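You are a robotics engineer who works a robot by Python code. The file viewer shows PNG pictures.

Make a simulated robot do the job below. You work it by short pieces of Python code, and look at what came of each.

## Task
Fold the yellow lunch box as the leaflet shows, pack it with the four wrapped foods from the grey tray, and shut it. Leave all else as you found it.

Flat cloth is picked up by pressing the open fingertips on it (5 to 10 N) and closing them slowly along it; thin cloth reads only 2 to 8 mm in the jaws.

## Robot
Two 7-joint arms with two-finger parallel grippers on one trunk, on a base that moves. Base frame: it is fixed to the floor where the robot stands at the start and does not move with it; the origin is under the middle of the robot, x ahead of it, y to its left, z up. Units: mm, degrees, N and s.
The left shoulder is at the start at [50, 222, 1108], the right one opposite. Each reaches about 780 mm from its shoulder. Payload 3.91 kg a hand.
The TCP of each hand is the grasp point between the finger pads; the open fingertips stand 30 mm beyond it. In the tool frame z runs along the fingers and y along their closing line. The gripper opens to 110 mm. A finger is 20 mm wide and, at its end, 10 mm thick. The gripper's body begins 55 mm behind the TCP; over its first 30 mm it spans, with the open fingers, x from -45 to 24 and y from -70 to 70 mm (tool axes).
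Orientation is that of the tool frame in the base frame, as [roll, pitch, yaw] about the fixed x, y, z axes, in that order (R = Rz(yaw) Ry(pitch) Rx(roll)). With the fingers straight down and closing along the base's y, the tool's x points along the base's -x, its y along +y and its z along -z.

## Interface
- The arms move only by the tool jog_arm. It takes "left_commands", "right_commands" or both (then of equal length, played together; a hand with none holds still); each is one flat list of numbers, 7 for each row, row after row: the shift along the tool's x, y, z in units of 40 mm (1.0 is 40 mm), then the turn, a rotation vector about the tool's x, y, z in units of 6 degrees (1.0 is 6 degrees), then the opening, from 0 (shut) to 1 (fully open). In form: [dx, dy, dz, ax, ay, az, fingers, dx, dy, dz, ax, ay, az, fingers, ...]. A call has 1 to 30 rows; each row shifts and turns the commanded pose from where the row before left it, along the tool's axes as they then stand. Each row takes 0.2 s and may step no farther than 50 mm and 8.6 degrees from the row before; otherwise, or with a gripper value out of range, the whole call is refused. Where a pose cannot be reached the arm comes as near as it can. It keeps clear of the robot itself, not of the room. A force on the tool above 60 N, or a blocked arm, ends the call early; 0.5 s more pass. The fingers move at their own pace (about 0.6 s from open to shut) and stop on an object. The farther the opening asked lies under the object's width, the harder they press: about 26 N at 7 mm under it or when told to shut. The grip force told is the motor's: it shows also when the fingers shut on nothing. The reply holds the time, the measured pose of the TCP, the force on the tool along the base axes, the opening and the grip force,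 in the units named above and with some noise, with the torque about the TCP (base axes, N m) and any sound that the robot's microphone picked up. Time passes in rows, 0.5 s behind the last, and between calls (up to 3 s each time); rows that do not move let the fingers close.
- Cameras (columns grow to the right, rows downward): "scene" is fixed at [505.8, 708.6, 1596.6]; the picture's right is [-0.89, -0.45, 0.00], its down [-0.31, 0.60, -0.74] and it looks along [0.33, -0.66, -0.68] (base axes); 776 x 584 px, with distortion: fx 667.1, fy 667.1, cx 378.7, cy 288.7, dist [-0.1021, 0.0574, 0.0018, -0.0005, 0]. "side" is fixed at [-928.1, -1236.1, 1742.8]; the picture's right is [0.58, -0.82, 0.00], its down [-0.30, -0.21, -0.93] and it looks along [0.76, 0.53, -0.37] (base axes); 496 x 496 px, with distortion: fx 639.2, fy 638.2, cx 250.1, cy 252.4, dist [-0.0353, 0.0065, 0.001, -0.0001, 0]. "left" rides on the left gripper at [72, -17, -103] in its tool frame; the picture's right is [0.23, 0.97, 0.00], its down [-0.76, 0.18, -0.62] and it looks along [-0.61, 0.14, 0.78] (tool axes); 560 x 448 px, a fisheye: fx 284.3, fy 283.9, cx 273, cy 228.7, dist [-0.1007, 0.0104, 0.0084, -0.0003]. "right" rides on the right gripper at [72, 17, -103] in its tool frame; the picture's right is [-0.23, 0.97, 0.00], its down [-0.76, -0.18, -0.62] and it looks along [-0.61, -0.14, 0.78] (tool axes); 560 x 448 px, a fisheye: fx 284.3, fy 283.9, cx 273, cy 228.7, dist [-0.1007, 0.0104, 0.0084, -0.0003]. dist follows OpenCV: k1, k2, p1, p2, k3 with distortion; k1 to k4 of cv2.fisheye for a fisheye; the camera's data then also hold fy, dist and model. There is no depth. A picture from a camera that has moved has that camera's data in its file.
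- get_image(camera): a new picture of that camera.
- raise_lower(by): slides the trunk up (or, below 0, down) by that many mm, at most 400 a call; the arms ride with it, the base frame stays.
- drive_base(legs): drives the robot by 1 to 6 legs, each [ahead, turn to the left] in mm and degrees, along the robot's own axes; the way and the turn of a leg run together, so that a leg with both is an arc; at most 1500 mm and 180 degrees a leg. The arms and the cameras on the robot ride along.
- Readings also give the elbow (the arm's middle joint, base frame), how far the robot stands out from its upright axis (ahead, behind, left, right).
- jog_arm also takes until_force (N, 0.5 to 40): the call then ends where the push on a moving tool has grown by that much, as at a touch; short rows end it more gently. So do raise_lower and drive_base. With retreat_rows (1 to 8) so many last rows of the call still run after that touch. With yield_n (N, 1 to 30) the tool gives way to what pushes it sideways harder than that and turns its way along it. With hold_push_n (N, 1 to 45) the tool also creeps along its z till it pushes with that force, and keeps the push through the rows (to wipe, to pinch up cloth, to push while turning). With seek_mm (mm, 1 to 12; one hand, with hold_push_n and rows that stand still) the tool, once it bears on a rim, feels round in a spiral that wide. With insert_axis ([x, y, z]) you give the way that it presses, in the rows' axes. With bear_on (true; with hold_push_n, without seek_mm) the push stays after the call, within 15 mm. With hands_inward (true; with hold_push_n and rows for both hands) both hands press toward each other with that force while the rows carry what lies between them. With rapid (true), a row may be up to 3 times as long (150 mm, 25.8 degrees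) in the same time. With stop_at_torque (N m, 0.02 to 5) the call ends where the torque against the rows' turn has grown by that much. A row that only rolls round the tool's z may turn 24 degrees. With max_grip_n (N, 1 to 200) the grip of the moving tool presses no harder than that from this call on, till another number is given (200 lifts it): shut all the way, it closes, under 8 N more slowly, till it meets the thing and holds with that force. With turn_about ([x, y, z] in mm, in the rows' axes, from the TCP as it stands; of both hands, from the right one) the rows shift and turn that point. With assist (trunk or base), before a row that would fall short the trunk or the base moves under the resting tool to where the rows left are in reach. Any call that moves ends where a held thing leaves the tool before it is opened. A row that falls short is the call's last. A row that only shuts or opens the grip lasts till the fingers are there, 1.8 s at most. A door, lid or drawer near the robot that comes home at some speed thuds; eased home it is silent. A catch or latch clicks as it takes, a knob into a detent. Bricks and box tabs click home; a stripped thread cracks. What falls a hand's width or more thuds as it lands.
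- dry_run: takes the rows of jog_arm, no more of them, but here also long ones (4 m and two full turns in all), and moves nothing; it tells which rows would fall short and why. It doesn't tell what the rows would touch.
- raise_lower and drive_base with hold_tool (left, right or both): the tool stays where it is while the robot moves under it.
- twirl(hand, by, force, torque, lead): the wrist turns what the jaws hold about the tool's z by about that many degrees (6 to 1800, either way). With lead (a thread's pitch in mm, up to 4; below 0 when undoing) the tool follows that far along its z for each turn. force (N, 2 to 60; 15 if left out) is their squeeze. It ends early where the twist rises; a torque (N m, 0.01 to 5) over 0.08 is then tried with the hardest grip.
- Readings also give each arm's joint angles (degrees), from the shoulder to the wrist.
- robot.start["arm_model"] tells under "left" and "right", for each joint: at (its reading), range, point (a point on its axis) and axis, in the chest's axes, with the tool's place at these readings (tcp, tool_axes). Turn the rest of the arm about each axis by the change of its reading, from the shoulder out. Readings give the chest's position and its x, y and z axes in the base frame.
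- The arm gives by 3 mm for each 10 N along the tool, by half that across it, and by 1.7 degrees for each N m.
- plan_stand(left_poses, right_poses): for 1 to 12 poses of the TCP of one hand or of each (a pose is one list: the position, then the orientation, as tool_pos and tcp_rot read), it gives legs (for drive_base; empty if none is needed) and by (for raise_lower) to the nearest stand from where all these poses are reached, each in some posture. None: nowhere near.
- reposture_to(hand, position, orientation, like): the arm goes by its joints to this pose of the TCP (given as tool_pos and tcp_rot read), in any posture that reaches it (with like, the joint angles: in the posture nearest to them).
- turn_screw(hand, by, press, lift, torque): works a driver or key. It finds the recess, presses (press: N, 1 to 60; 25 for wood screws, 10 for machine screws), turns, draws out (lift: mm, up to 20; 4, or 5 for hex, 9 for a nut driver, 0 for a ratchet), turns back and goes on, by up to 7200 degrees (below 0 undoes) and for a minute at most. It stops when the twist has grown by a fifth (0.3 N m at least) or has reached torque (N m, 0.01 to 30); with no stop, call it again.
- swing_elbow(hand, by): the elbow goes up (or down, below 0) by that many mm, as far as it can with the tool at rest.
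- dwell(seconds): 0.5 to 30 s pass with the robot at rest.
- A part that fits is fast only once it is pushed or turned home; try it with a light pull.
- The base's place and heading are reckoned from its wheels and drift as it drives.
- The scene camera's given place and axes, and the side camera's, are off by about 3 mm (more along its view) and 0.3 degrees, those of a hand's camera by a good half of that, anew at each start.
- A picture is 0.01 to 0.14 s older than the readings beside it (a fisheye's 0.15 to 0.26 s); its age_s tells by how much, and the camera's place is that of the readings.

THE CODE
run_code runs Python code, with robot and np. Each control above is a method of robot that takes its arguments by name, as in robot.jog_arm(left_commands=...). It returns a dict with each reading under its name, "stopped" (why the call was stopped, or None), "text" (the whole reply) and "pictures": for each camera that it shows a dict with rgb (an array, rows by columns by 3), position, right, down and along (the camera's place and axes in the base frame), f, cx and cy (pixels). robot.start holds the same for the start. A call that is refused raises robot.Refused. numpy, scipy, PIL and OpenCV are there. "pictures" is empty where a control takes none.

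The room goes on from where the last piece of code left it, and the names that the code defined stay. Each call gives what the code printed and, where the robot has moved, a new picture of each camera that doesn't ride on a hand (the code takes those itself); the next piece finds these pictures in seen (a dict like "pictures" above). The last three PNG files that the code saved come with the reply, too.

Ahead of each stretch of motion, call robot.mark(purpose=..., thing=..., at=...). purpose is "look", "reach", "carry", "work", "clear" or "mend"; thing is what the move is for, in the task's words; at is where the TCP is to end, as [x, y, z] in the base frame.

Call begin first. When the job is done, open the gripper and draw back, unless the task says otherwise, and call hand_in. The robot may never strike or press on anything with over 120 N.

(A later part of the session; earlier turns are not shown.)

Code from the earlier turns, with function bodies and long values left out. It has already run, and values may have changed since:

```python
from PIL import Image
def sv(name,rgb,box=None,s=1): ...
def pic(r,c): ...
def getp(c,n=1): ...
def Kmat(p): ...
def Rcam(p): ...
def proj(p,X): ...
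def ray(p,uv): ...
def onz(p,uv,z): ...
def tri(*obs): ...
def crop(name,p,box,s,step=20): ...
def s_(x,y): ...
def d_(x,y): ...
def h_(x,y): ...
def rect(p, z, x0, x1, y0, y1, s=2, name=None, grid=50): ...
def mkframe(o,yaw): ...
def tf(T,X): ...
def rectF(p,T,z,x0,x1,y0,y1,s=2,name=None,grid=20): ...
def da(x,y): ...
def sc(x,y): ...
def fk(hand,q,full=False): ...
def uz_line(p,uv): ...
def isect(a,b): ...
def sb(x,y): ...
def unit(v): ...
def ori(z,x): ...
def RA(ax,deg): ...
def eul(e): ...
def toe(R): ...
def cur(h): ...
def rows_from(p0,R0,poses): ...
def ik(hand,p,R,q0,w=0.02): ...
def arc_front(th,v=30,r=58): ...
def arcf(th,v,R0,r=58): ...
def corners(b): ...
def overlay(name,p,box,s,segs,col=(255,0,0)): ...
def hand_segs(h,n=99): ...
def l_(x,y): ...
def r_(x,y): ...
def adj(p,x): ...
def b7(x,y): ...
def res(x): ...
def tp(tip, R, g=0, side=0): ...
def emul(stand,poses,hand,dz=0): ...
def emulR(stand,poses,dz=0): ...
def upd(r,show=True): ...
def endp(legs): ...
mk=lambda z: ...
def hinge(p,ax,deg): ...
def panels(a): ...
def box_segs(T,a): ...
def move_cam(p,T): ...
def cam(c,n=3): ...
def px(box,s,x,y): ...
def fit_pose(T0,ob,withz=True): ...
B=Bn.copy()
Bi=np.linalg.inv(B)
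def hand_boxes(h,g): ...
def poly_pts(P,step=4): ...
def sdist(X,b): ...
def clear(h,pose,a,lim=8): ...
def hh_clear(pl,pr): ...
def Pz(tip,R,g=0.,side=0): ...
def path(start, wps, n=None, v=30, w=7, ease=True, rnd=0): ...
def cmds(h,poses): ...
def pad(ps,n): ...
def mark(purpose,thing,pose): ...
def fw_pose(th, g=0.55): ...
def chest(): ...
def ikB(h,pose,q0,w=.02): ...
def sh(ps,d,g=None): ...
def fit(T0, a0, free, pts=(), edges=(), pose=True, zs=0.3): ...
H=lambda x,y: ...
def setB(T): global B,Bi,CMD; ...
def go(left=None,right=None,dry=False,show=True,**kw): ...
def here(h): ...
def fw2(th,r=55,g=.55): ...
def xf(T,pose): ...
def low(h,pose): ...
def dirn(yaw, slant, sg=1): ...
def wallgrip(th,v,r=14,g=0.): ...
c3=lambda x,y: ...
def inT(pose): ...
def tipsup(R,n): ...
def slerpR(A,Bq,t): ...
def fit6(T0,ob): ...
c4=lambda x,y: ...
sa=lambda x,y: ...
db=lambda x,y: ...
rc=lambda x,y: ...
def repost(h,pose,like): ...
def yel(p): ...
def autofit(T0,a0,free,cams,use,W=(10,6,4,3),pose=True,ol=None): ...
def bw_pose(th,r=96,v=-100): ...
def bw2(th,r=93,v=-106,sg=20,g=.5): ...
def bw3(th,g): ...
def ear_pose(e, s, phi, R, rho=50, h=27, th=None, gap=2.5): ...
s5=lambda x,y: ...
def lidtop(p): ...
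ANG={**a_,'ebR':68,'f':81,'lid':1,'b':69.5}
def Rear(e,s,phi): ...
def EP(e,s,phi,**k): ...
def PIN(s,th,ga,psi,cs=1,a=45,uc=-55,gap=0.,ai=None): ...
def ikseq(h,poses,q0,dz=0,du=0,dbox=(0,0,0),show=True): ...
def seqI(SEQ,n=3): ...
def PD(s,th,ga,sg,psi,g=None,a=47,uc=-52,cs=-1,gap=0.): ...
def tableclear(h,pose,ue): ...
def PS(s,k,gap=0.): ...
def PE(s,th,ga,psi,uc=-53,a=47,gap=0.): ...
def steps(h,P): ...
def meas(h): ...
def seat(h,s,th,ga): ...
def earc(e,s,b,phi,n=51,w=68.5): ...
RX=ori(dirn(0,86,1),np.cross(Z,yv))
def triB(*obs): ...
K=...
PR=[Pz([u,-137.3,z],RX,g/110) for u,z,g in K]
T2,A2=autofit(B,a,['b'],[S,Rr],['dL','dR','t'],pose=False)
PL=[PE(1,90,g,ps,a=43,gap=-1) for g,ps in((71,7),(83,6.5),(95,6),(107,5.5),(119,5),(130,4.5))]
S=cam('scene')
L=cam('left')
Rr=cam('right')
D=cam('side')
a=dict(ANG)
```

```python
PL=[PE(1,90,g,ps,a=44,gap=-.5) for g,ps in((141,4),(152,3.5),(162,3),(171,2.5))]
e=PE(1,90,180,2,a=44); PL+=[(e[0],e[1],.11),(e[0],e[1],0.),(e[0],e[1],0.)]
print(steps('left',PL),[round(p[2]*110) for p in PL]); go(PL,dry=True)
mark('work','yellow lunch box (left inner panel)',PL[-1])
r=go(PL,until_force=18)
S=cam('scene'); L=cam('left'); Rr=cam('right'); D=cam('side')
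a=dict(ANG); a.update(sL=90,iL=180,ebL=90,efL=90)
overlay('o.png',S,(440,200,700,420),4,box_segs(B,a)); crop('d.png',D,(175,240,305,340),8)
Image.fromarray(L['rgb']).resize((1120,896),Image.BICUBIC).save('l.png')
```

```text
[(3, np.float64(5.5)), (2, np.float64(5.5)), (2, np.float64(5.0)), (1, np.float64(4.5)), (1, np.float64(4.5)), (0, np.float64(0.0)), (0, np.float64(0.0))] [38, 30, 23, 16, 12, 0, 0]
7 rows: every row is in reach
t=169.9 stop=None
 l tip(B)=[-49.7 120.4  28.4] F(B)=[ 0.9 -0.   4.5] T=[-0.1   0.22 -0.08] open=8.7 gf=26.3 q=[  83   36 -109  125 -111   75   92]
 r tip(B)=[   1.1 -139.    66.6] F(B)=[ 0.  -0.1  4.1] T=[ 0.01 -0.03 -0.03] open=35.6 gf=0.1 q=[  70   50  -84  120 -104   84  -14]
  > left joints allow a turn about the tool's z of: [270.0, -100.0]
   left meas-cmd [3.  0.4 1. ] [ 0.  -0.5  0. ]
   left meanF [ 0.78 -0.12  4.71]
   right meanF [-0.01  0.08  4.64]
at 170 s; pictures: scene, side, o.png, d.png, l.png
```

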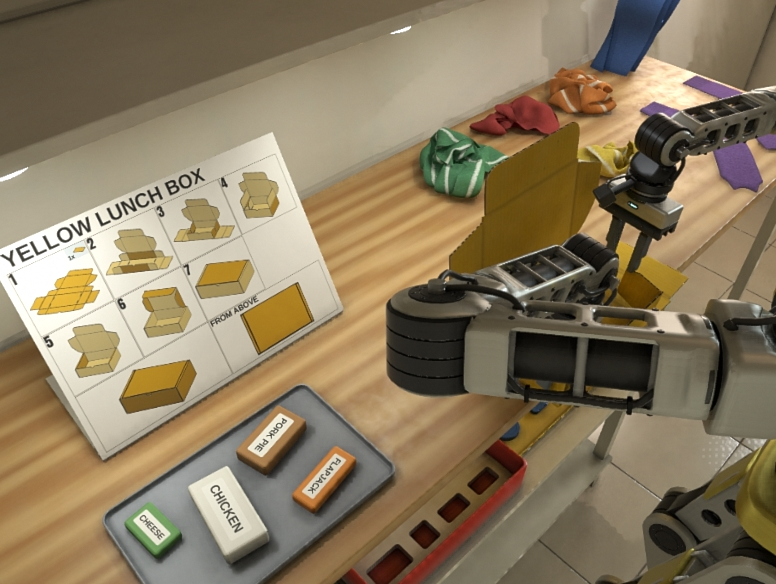

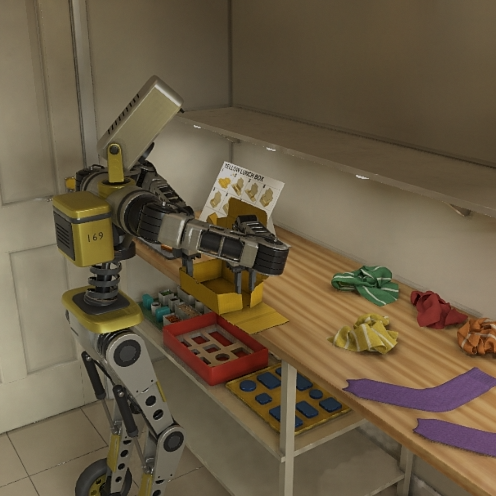

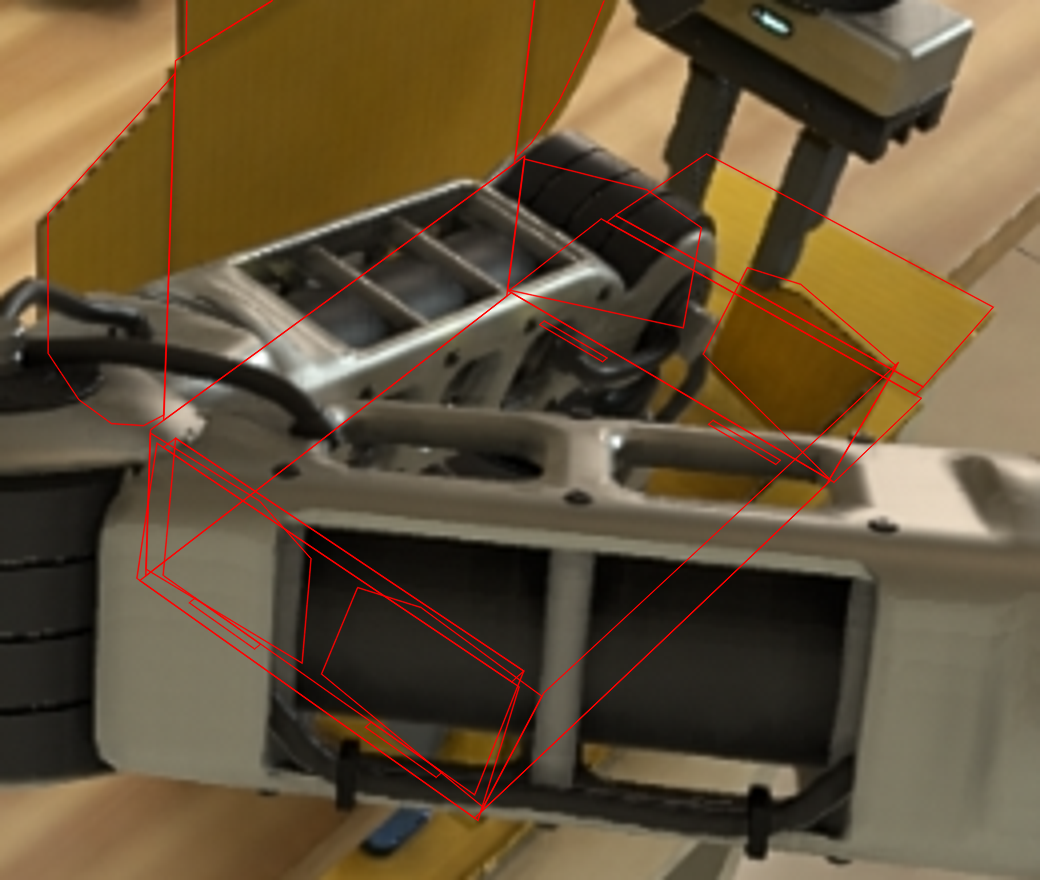

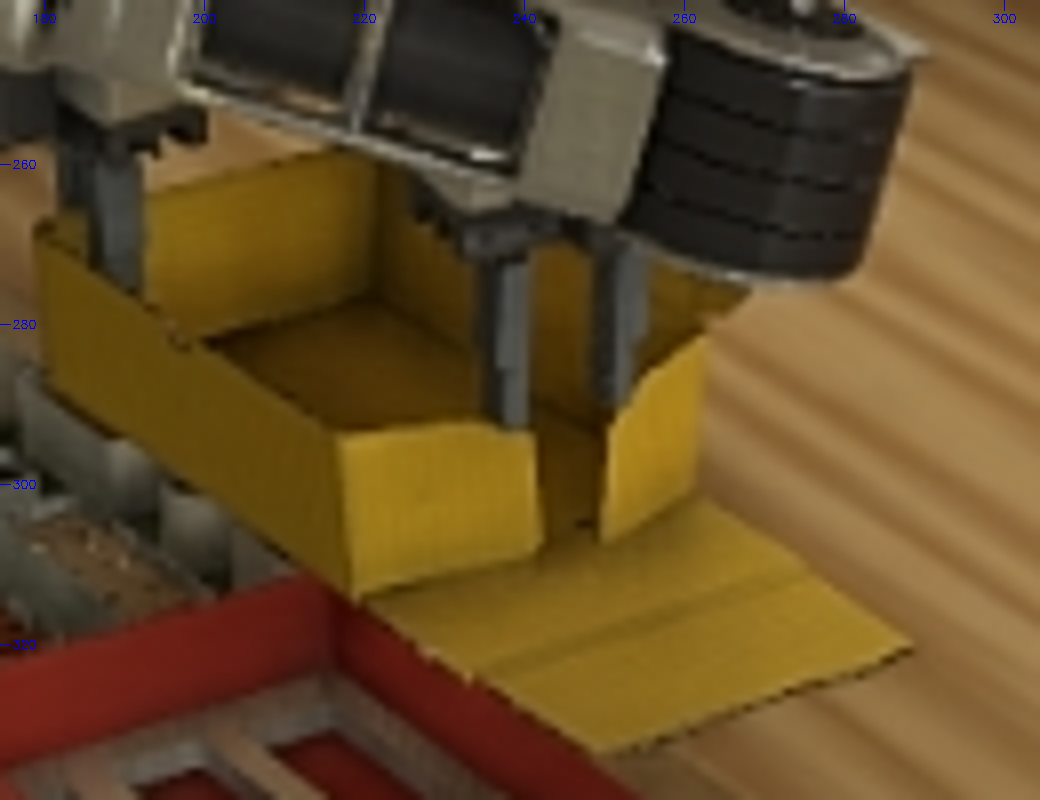

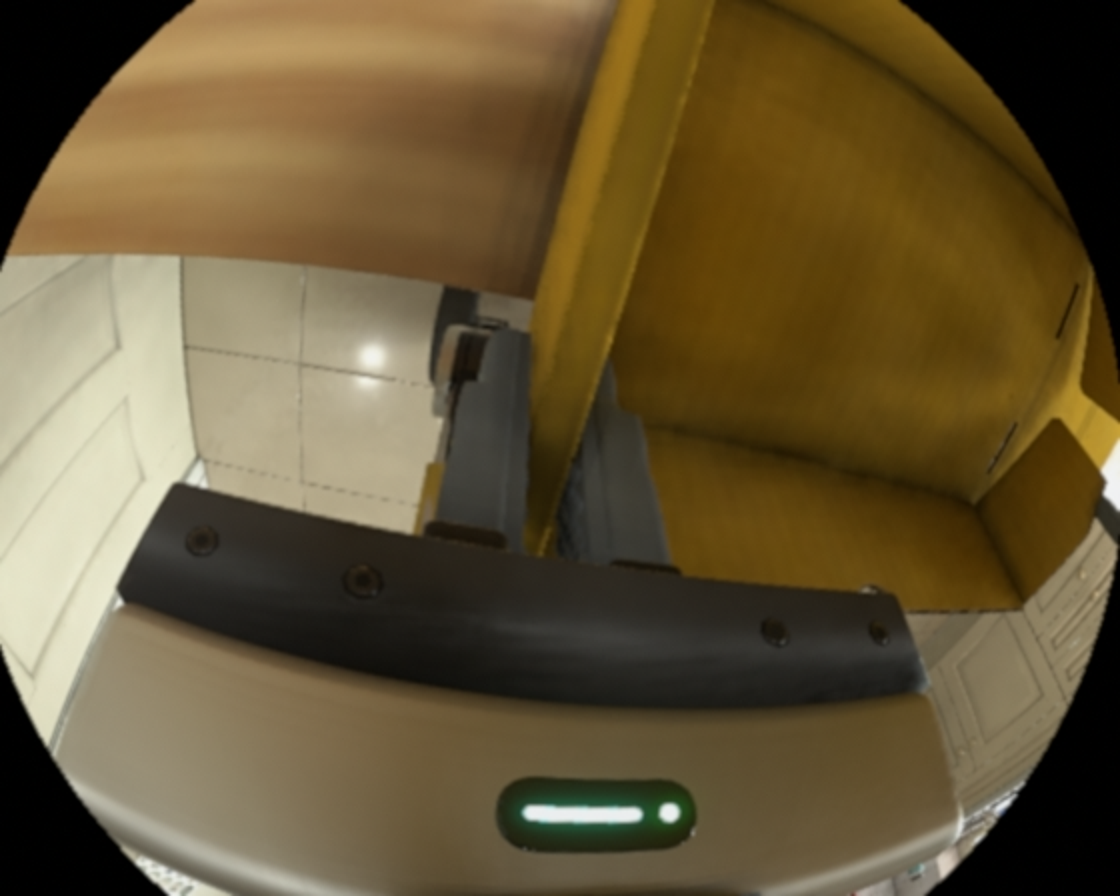

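```python
print(r['text']); print([k for k in r.keys()])
a=dict(ANG); a.update(sL=90,iL=180,ebL=90,efL=90)
D=cam('side',8)
overlay('d.png',D,(175,245,275,325),11,box_segs(B,a)); crop('c.png',D,(175,245,275,325),11)
overlay('r.png',Rr,(0,0,560,448),2,box_segs(B,a))
```

```text
time: 169.9
left_tool_pos: [563.3, 68.3, 900.8]
left_tcp_rot: [-180.0, -2.5, -20.3]
left_force: [0.8, -0.3, 4.5]
left_mean force: [0.69, -0.38, 4.71]
left_torque: [-0.02, 0.24, -0.08]
left_opening: 8.7
left_gripper_force: 26.3
left_joint angles: [83.3, 35.5, -109.2, 124.6, -110.8, 74.6, 92.4]
left_elbow: [638.3, 334.7, 1173.7]
right_tool_pos: [521.1, -195.0, 939.0]
right_tcp_rot: [-180.0, -4.1, 64.4]
right_force: [0.0, -0.1, 4.1]
right_mean force: [0.02, 0.08, 4.64]
right_torque: [0.0, -0.03, -0.03]
right_opening: 35.6
right_gripper_force: 0.1
right_joint angles: [70.4, 49.7, -84.3, 119.9, -104.5, 84.2, -14.1]
right_elbow: [320.3, -417.3, 1142.8]
left joints allow a turn about the tool's z of: [270.0, -100.0]
trunk travel left (down, up): [-452.0, 31.0]
robot x, y, heading: [226.9, 72.7, -19.4]
stands out: [422.0, 293.0, 446.0, 497.0]
chest position: [230.5, 77.1, 1209.9]
chest axes: [[0.9436, -0.331, 0.0004], [0.331, 0.9436, 0.0], [-0.0004, 0.0001, 1.0]]
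['stopped', 'text', 'time', 'left_tool_pos', 'left_tcp_rot', 'left_force', 'left_mean force', 'left_torque', 'left_opening', 'left_gripper_force', 'left_joint angles', 'left_elbow', 'right_tool_pos', 'right_tcp_rot', 'right_force', 'right_mean force', 'right_torque', 'right_opening', 'right_gripper_force', 'right_joint angles', 'right_elbow', "left joints allow a turn about the tool's z of", 'trunk travel left (down, up)', 'robot x, y, heading', 'stands out', 'chest position', 'chest axes', 'pictures']
at 170 s; pictures: d.png, c.png, r.png
```

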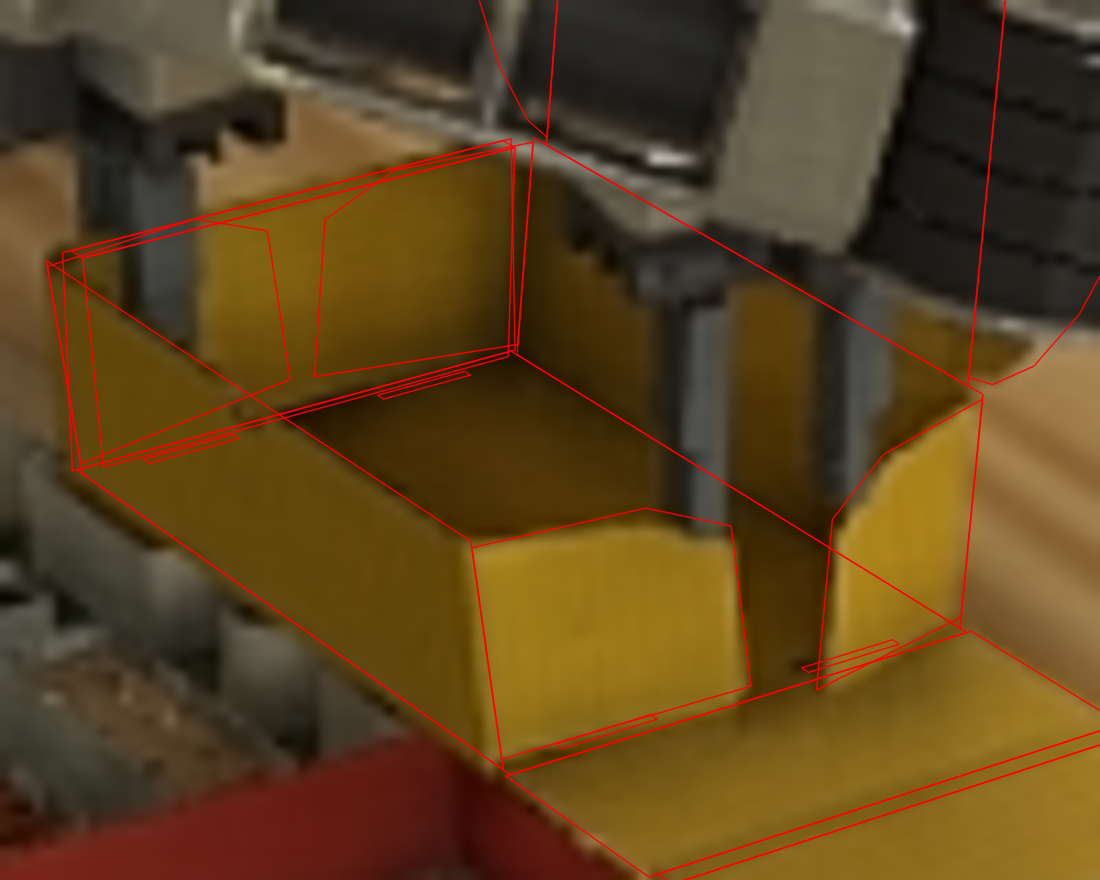

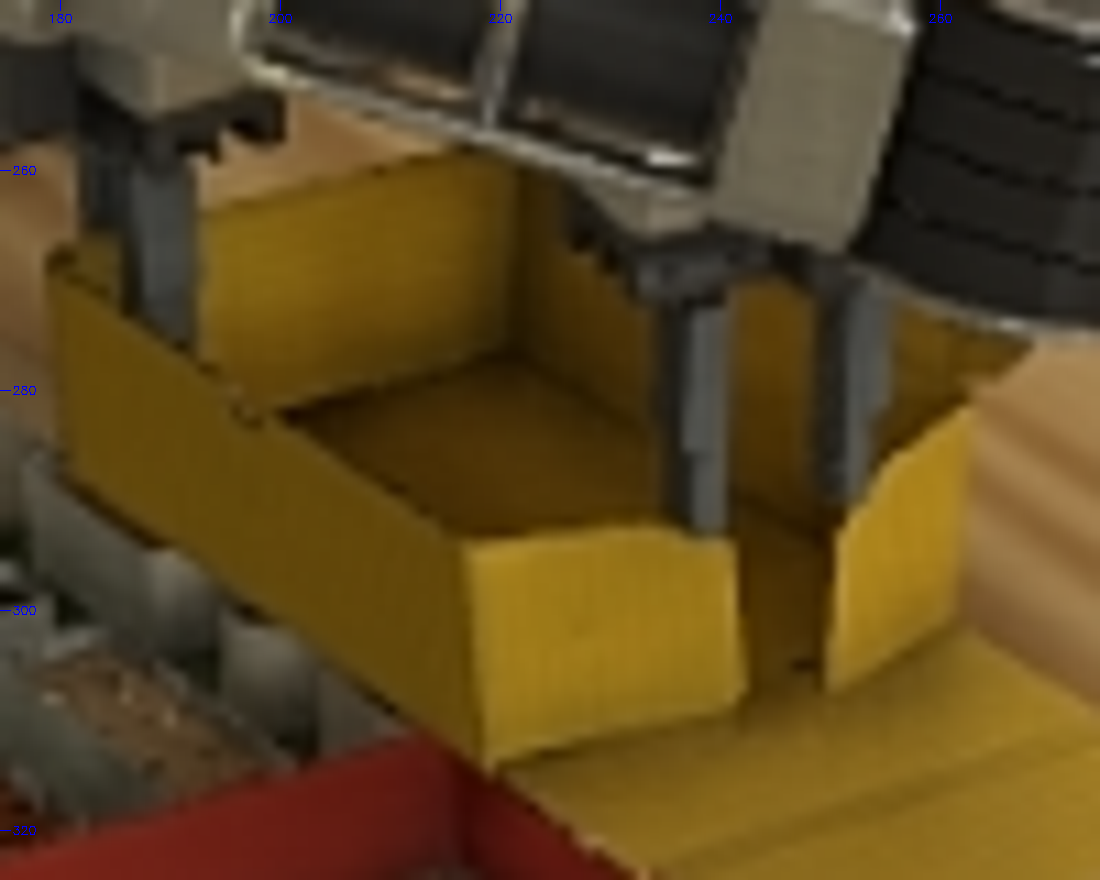

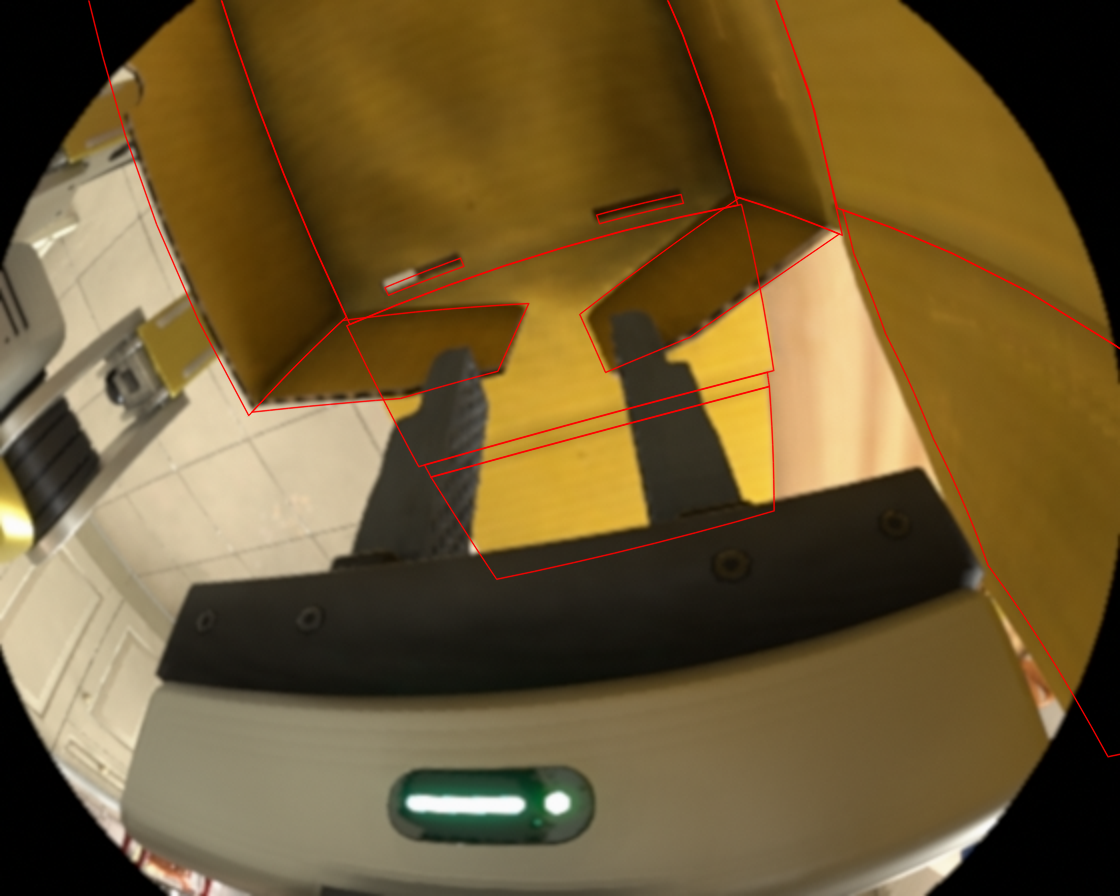

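```python
e=here('left'); e2=sh(e,[0,1.0,0])
PL=[(e[0],e[1],0.),(e[0],e[1],0.),sh(e2,[0,0,0],13/110),sh(e2,[0,0,-6],13/110),sh(e2,[0,0,-13],13/110),sh(e2,[0,0,-17],13/110),sh(e2,[0,0,-17],13/110),sh(e2,[0,0,-17],0.),sh(e2,[0,0,-17],0.),sh(e2,[0,0,-17],0.)]
PR=[Pz([u,-137.3,z],RX,g/110) for u,z,g in[(3,60.3,36),(3,58.8,32),(3,58,28)]]
mark('work','yellow lunch box (left inner panel)',PL[-1])
r=go(PL,PR,until_force=20)
L=cam('left'); Rr=cam('right'); D=cam('side',8)
a=dict(ANG); a.update(sL=90,iL=180,ebL=90,efL=90,b=88,f=88)
overlay('d.png',D,(175,245,275,325),11,box_segs(B,a))
overlay('l.png',L,(0,0,560,448),2,box_segs(B,a))
overlay('r.png',Rr,(0,0,560,448),2,box_segs(B,a))
```

```text
t=172.3 stop=None
 l tip(B)=[-51.6 121.1  10.3] F(B)=[0.2 3.8 4.4] T=[ 0.03 -0.1   0.07] open=8.7 gf=26.0 q=[  81   35 -110  123 -113   73   92]
 r tip(B)=[   2.7 -138.8   61.1] F(B)=[ 0.1 -1.4  6.2] T=[-0.02 -0.04 -0.03] open=26.4 gf=0.1 q=[  70   50  -84  119 -105   84  -14]
  > left joints allow a turn about the tool's z of: [270.0, -110.0]
  > right joints allow a turn about the tool's z of: [190.0, -160.0]
   left meas-cmd [ 1.3 -0.1 -0.1] [ 0.3 -0.3  0.1]
   left meanF [-0.39  2.94  3.56]
   right meas-cmd [-0.3 -1.6  3.1] [ 0.2  0.  -0. ]
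   right meanF [ 0.36 -1.8   6.25]
at 172 s; pictures: scene, side, d.png, l.png, r.png
```

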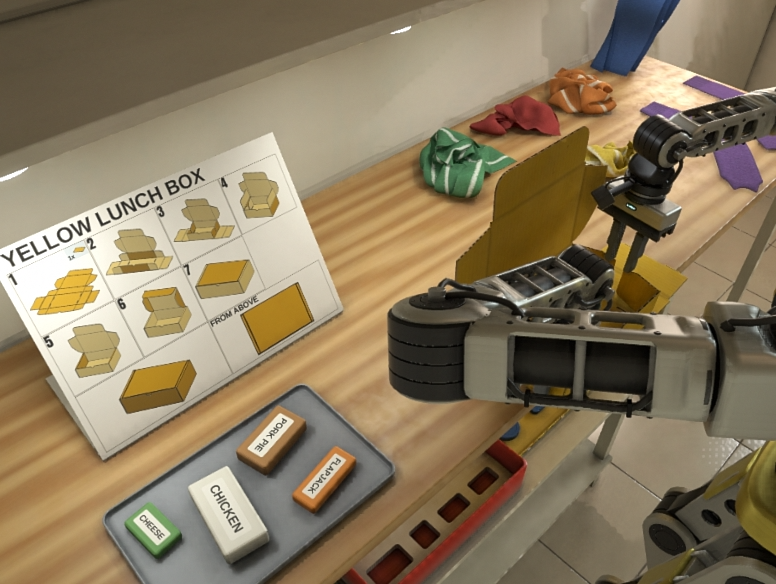

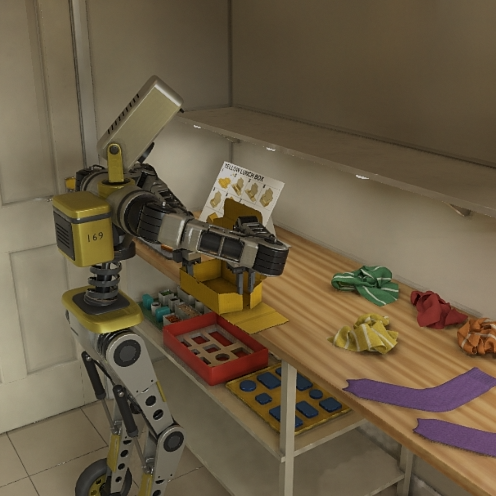

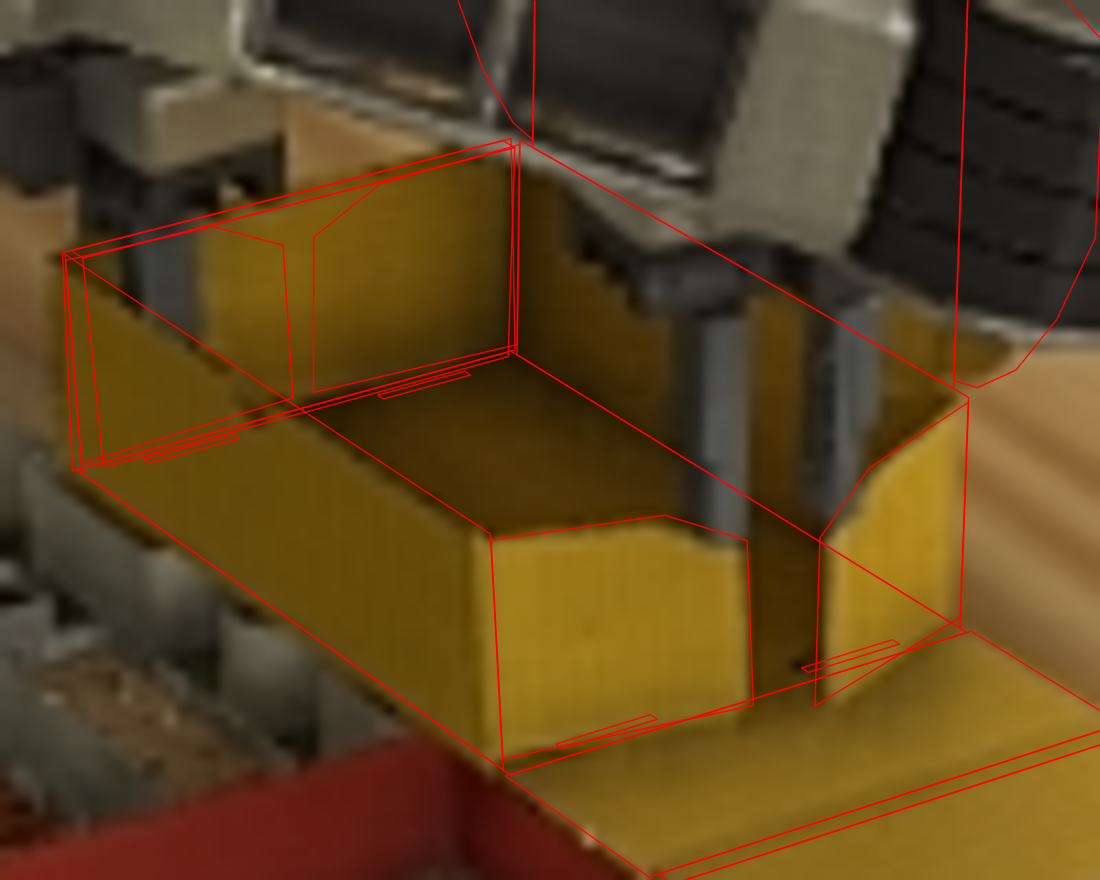

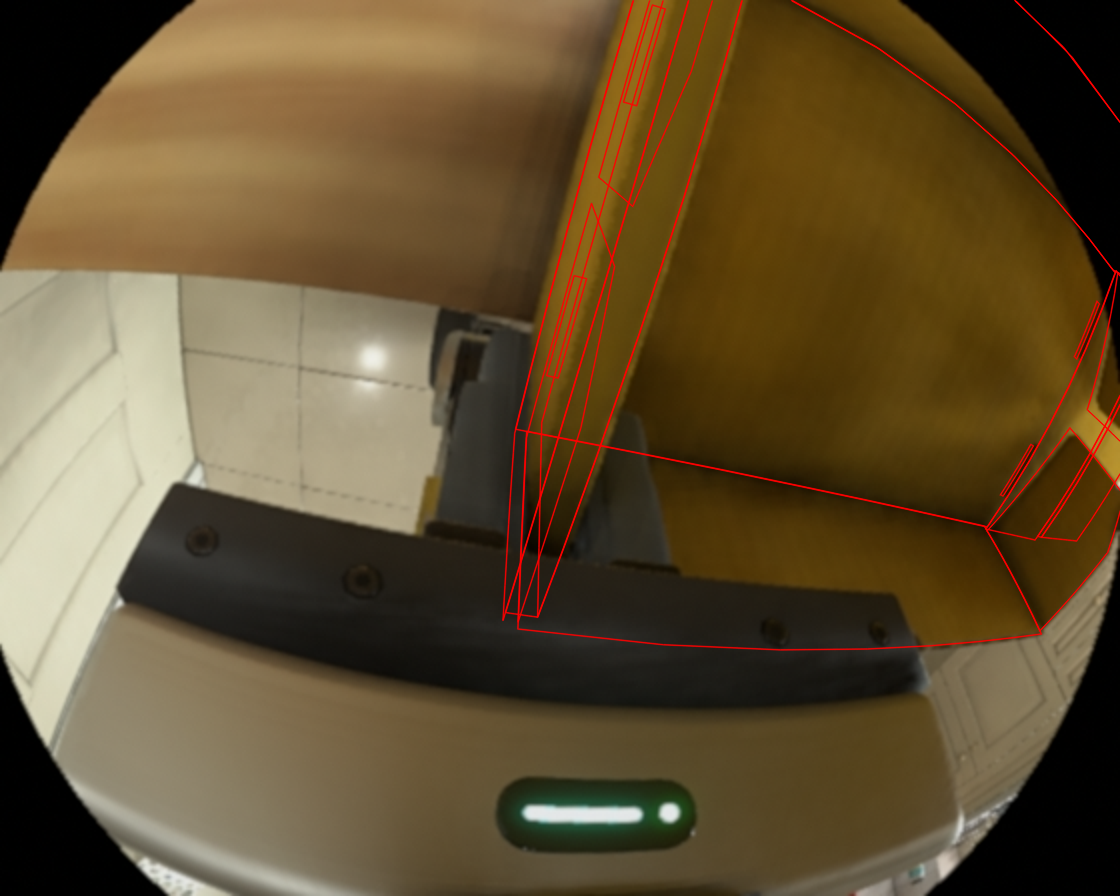

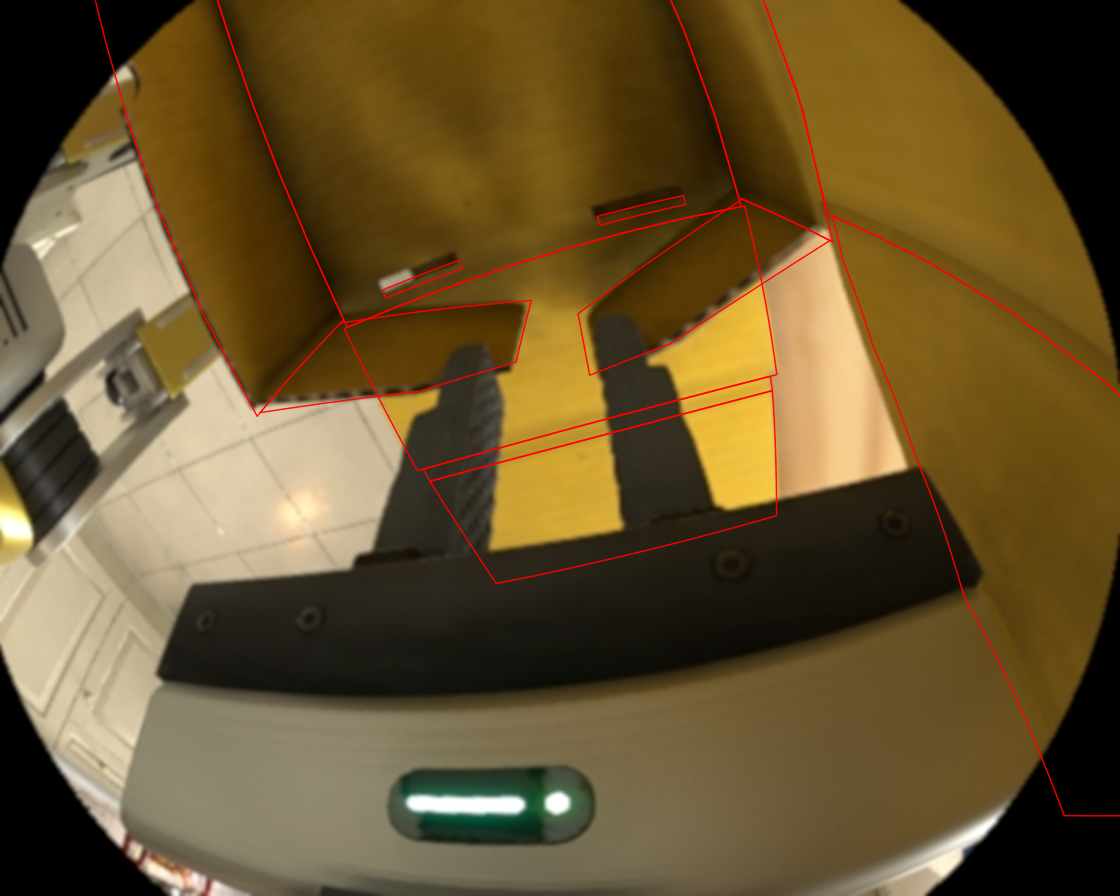

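```python
e=here('left')
mark('work','yellow lunch box (left inner panel, check that the tabs hold)',e)
r=go([(e[0],e[1],28/110)]*3)
L=cam('left'); Rr=cam('right'); D=cam('side',8)
overlay('d.png',D,(175,245,275,325),11,box_segs(B,a))
overlay('l.png',L,(0,0,560,448),2,box_segs(B,a))
```

```text
t=174.3 stop=None
 l tip(B)=[-51.8 120.4  10.8] F(B)=[ 1.1 -0.7  0.4] T=[-0.06 -0.02  0.03] open=27.9 gf=0.5 q=[  81   35 -110  123 -113   73   92]
 r tip(B)=[   2.7 -138.9   61.1] F(B)=[-0.2 -1.9  6.3] T=[-0.04 -0.05  0.  ] open=26.8 gf=0.0 q=[  70   50  -84  119 -105   84  -14]
  > left joints allow a turn about the tool's z of: [270.0, -110.0]
   left meas-cmd [ 1.  -0.6  0.4] [ 0.1 -0.4  0.2]
   left meanF [-0.2  -0.91  0.12]
   right meanF [ 0.13 -1.58  6.45]
at 174 s; pictures: scene, side, d.png, l.png
```

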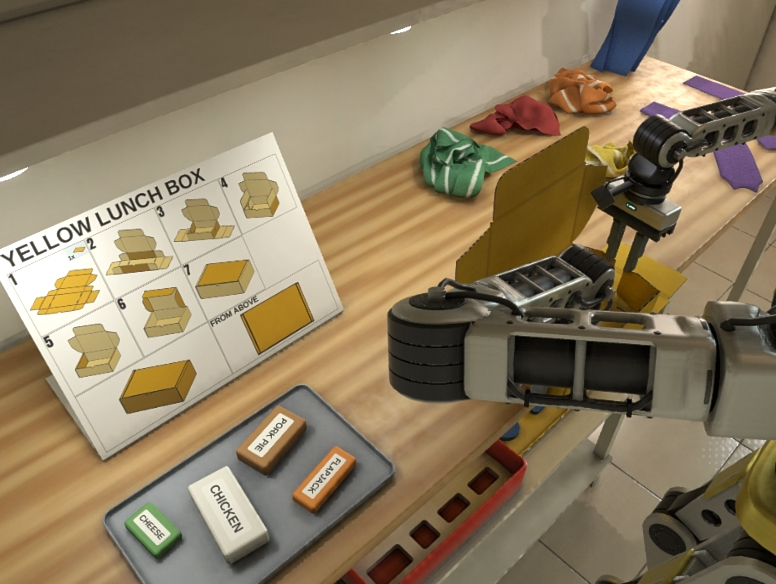

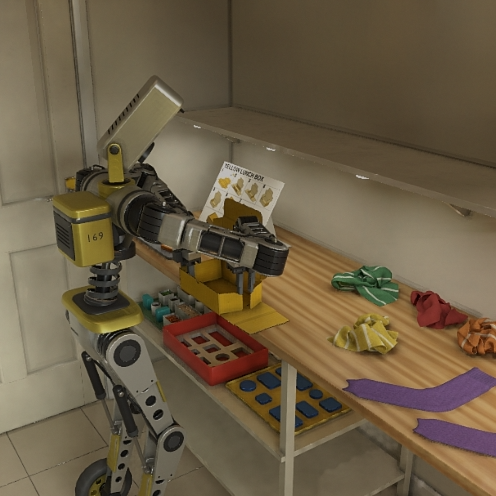

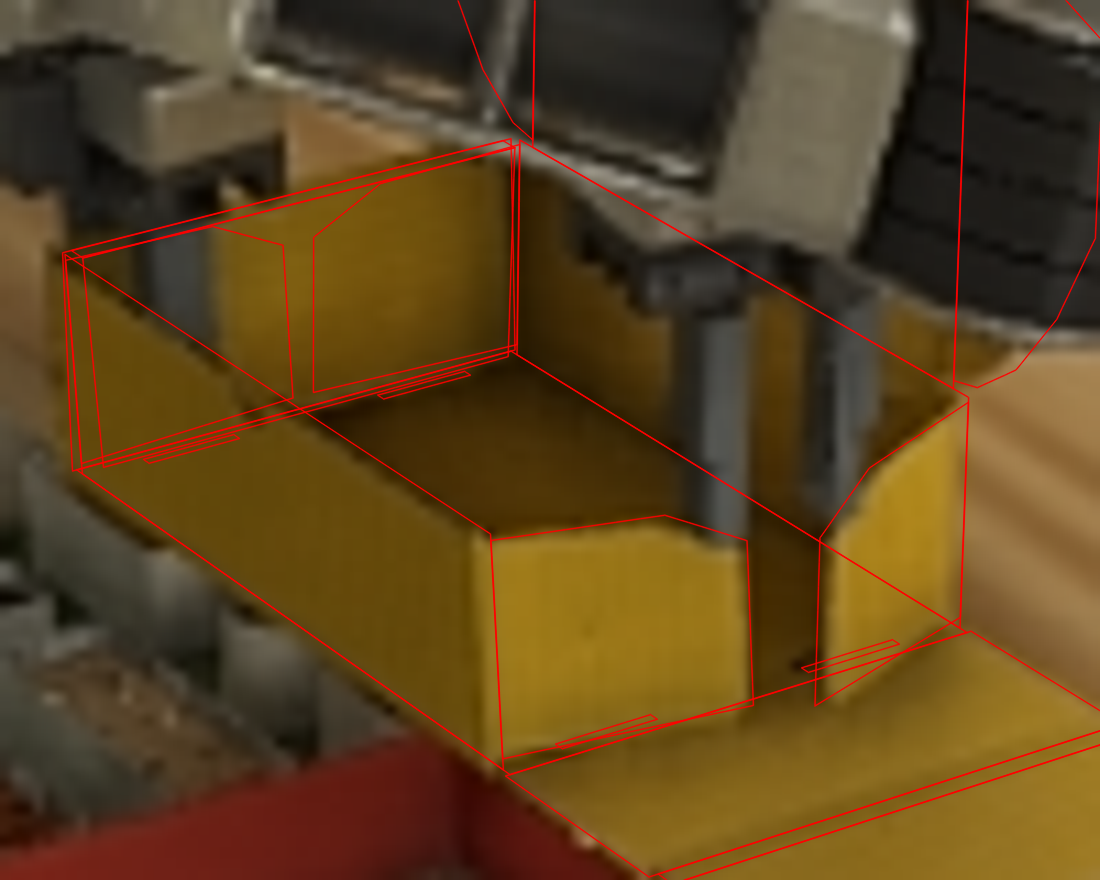

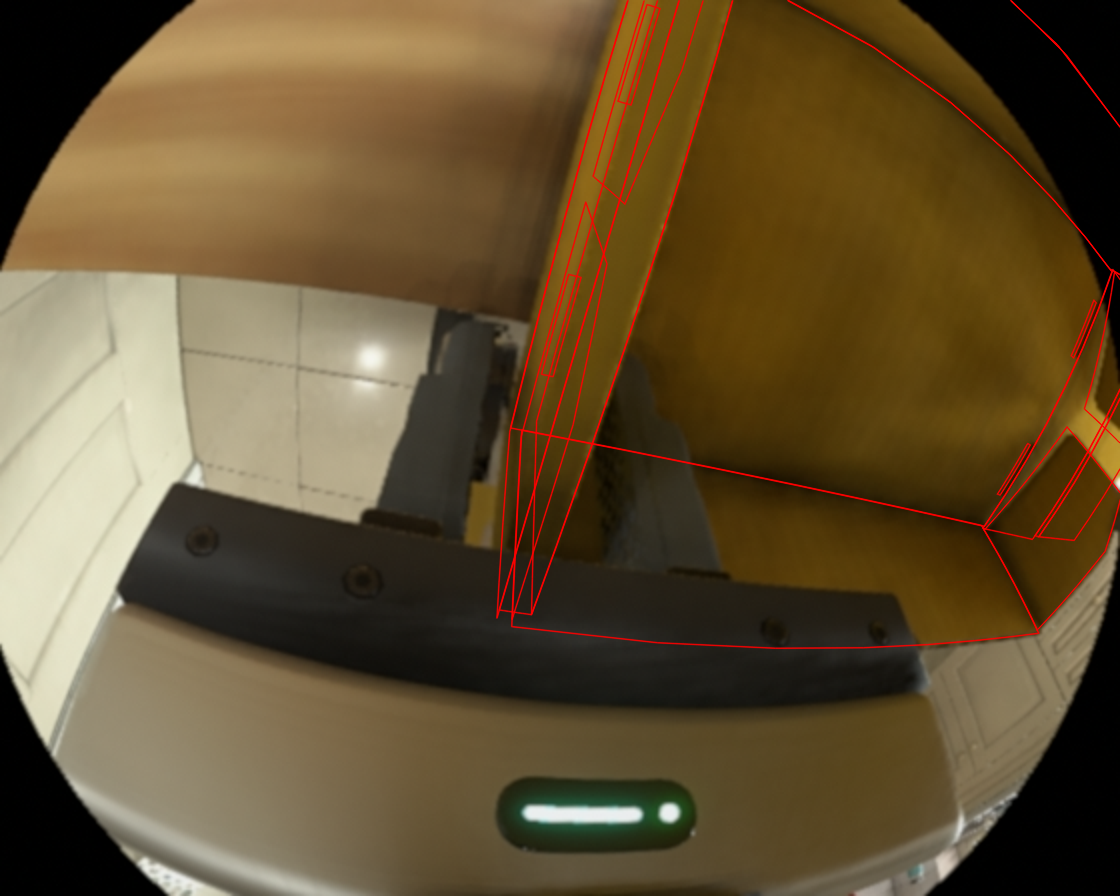

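```python
L=cam('left',10)
def bright(name,p,box,s,gain=1.,gamma=.6,segs=()):
    q=dict(p); q['rgb']=np.clip(255*(p['rgb']/255.*gain)**gamma,0,255).astype(np.uint8); overlay(name,q,box,s,segs)
bright('l.png',L,(230,0,430,290),4,1.6,.7)
a2=dict(a); a2['iL']=171
Pn=panels(a); P2=panels(a2)
sg=[(tf(B,Pn['iL'][2]+[0,-1.5,0]),tf(B,Pn['iL'][3]+[0,-1.5,0])),(tf(B,P2['iL'][2]+[0,-1.5,0]),tf(B,P2['iL'][3]+[0,-1.5,0]))]
bright('l2.png',L,(230,0,430,290),4,1.6,.7,sg)
bright('d.png',D,(185,255,235,295),20,1.6,.8,sg)
print(np.round(tf(Bi,L['position'])))
```

```text
[ 17. 137. 148.]
at 174 s; pictures: l.png, l2.png, d.png
```

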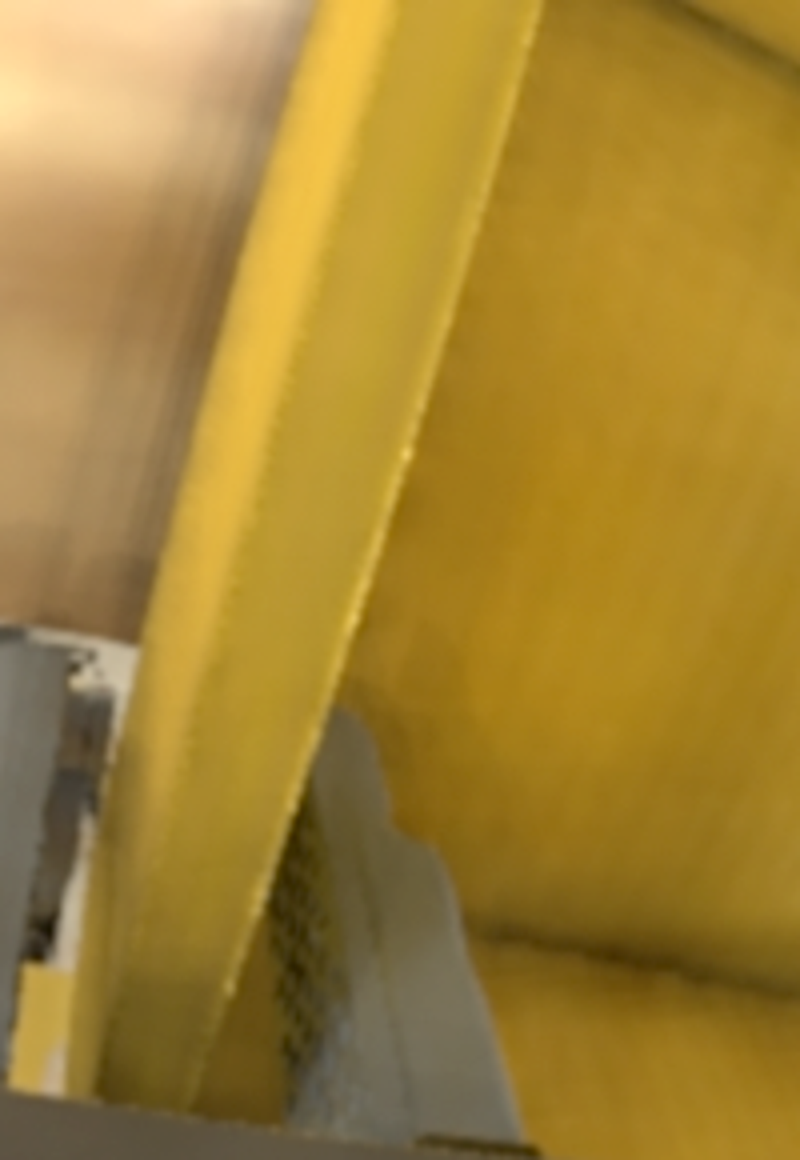

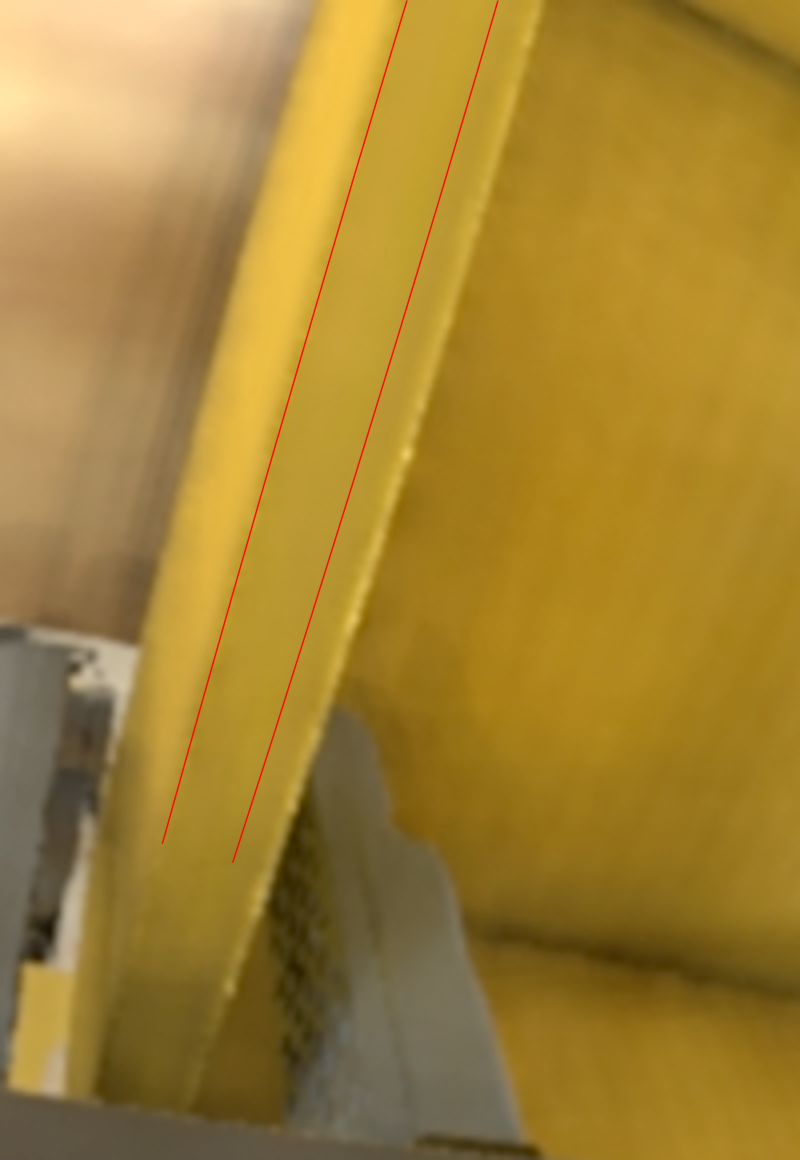

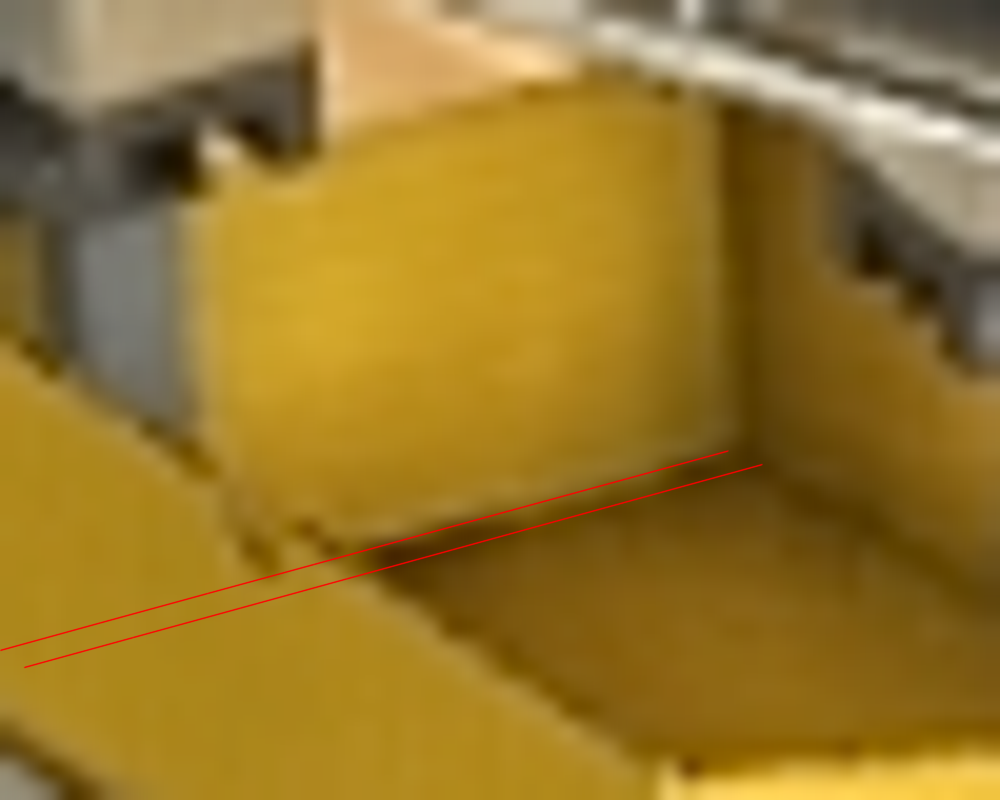

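```python
Dprev=cam('side',16)
r=go([(e[0],e[1],48/110)]*3)
L=cam('left'); D=cam('side',16)
ims=[]
for p in(Dprev,D):
    bright('t.png',p,(178,250,235,295),12,1.6,.8,sg[:1]); ims.append(np.array(Image.open('t.png')))
Image.fromarray(np.hstack(ims)).save('d.png')
bright('l.png',L,(180,0,430,290),3,1.6,.7)
```

```text
t=175.4 stop=None
 l tip(B)=[-52.4 121.9  11.3] F(B)=[-0.2 -0.4 -0.8] T=[-0.03 -0.    0.  ] open=48.0 gf=0.2 q=[  81   35 -110  123 -113   73   92]
 r tip(B)=[   2.7 -138.9   61.1] F(B)=[ 0.7 -1.8  6.4] T=[-0.08 -0.03 -0.03] open=26.8 gf=0.0 q=[  70   50  -84  119 -105   84  -14]
  > left joints allow a turn about the tool's z of: [270.0, -110.0]
   left meas-cmd [0.4 0.8 0.9] [ 0.  -0.4  0.2]
   left meanF [-0.08 -1.06  0.32]
   right meanF [ 0.27 -1.1   6.05]
at 175 s; pictures: scene, side, t.png, d.png, l.png
```

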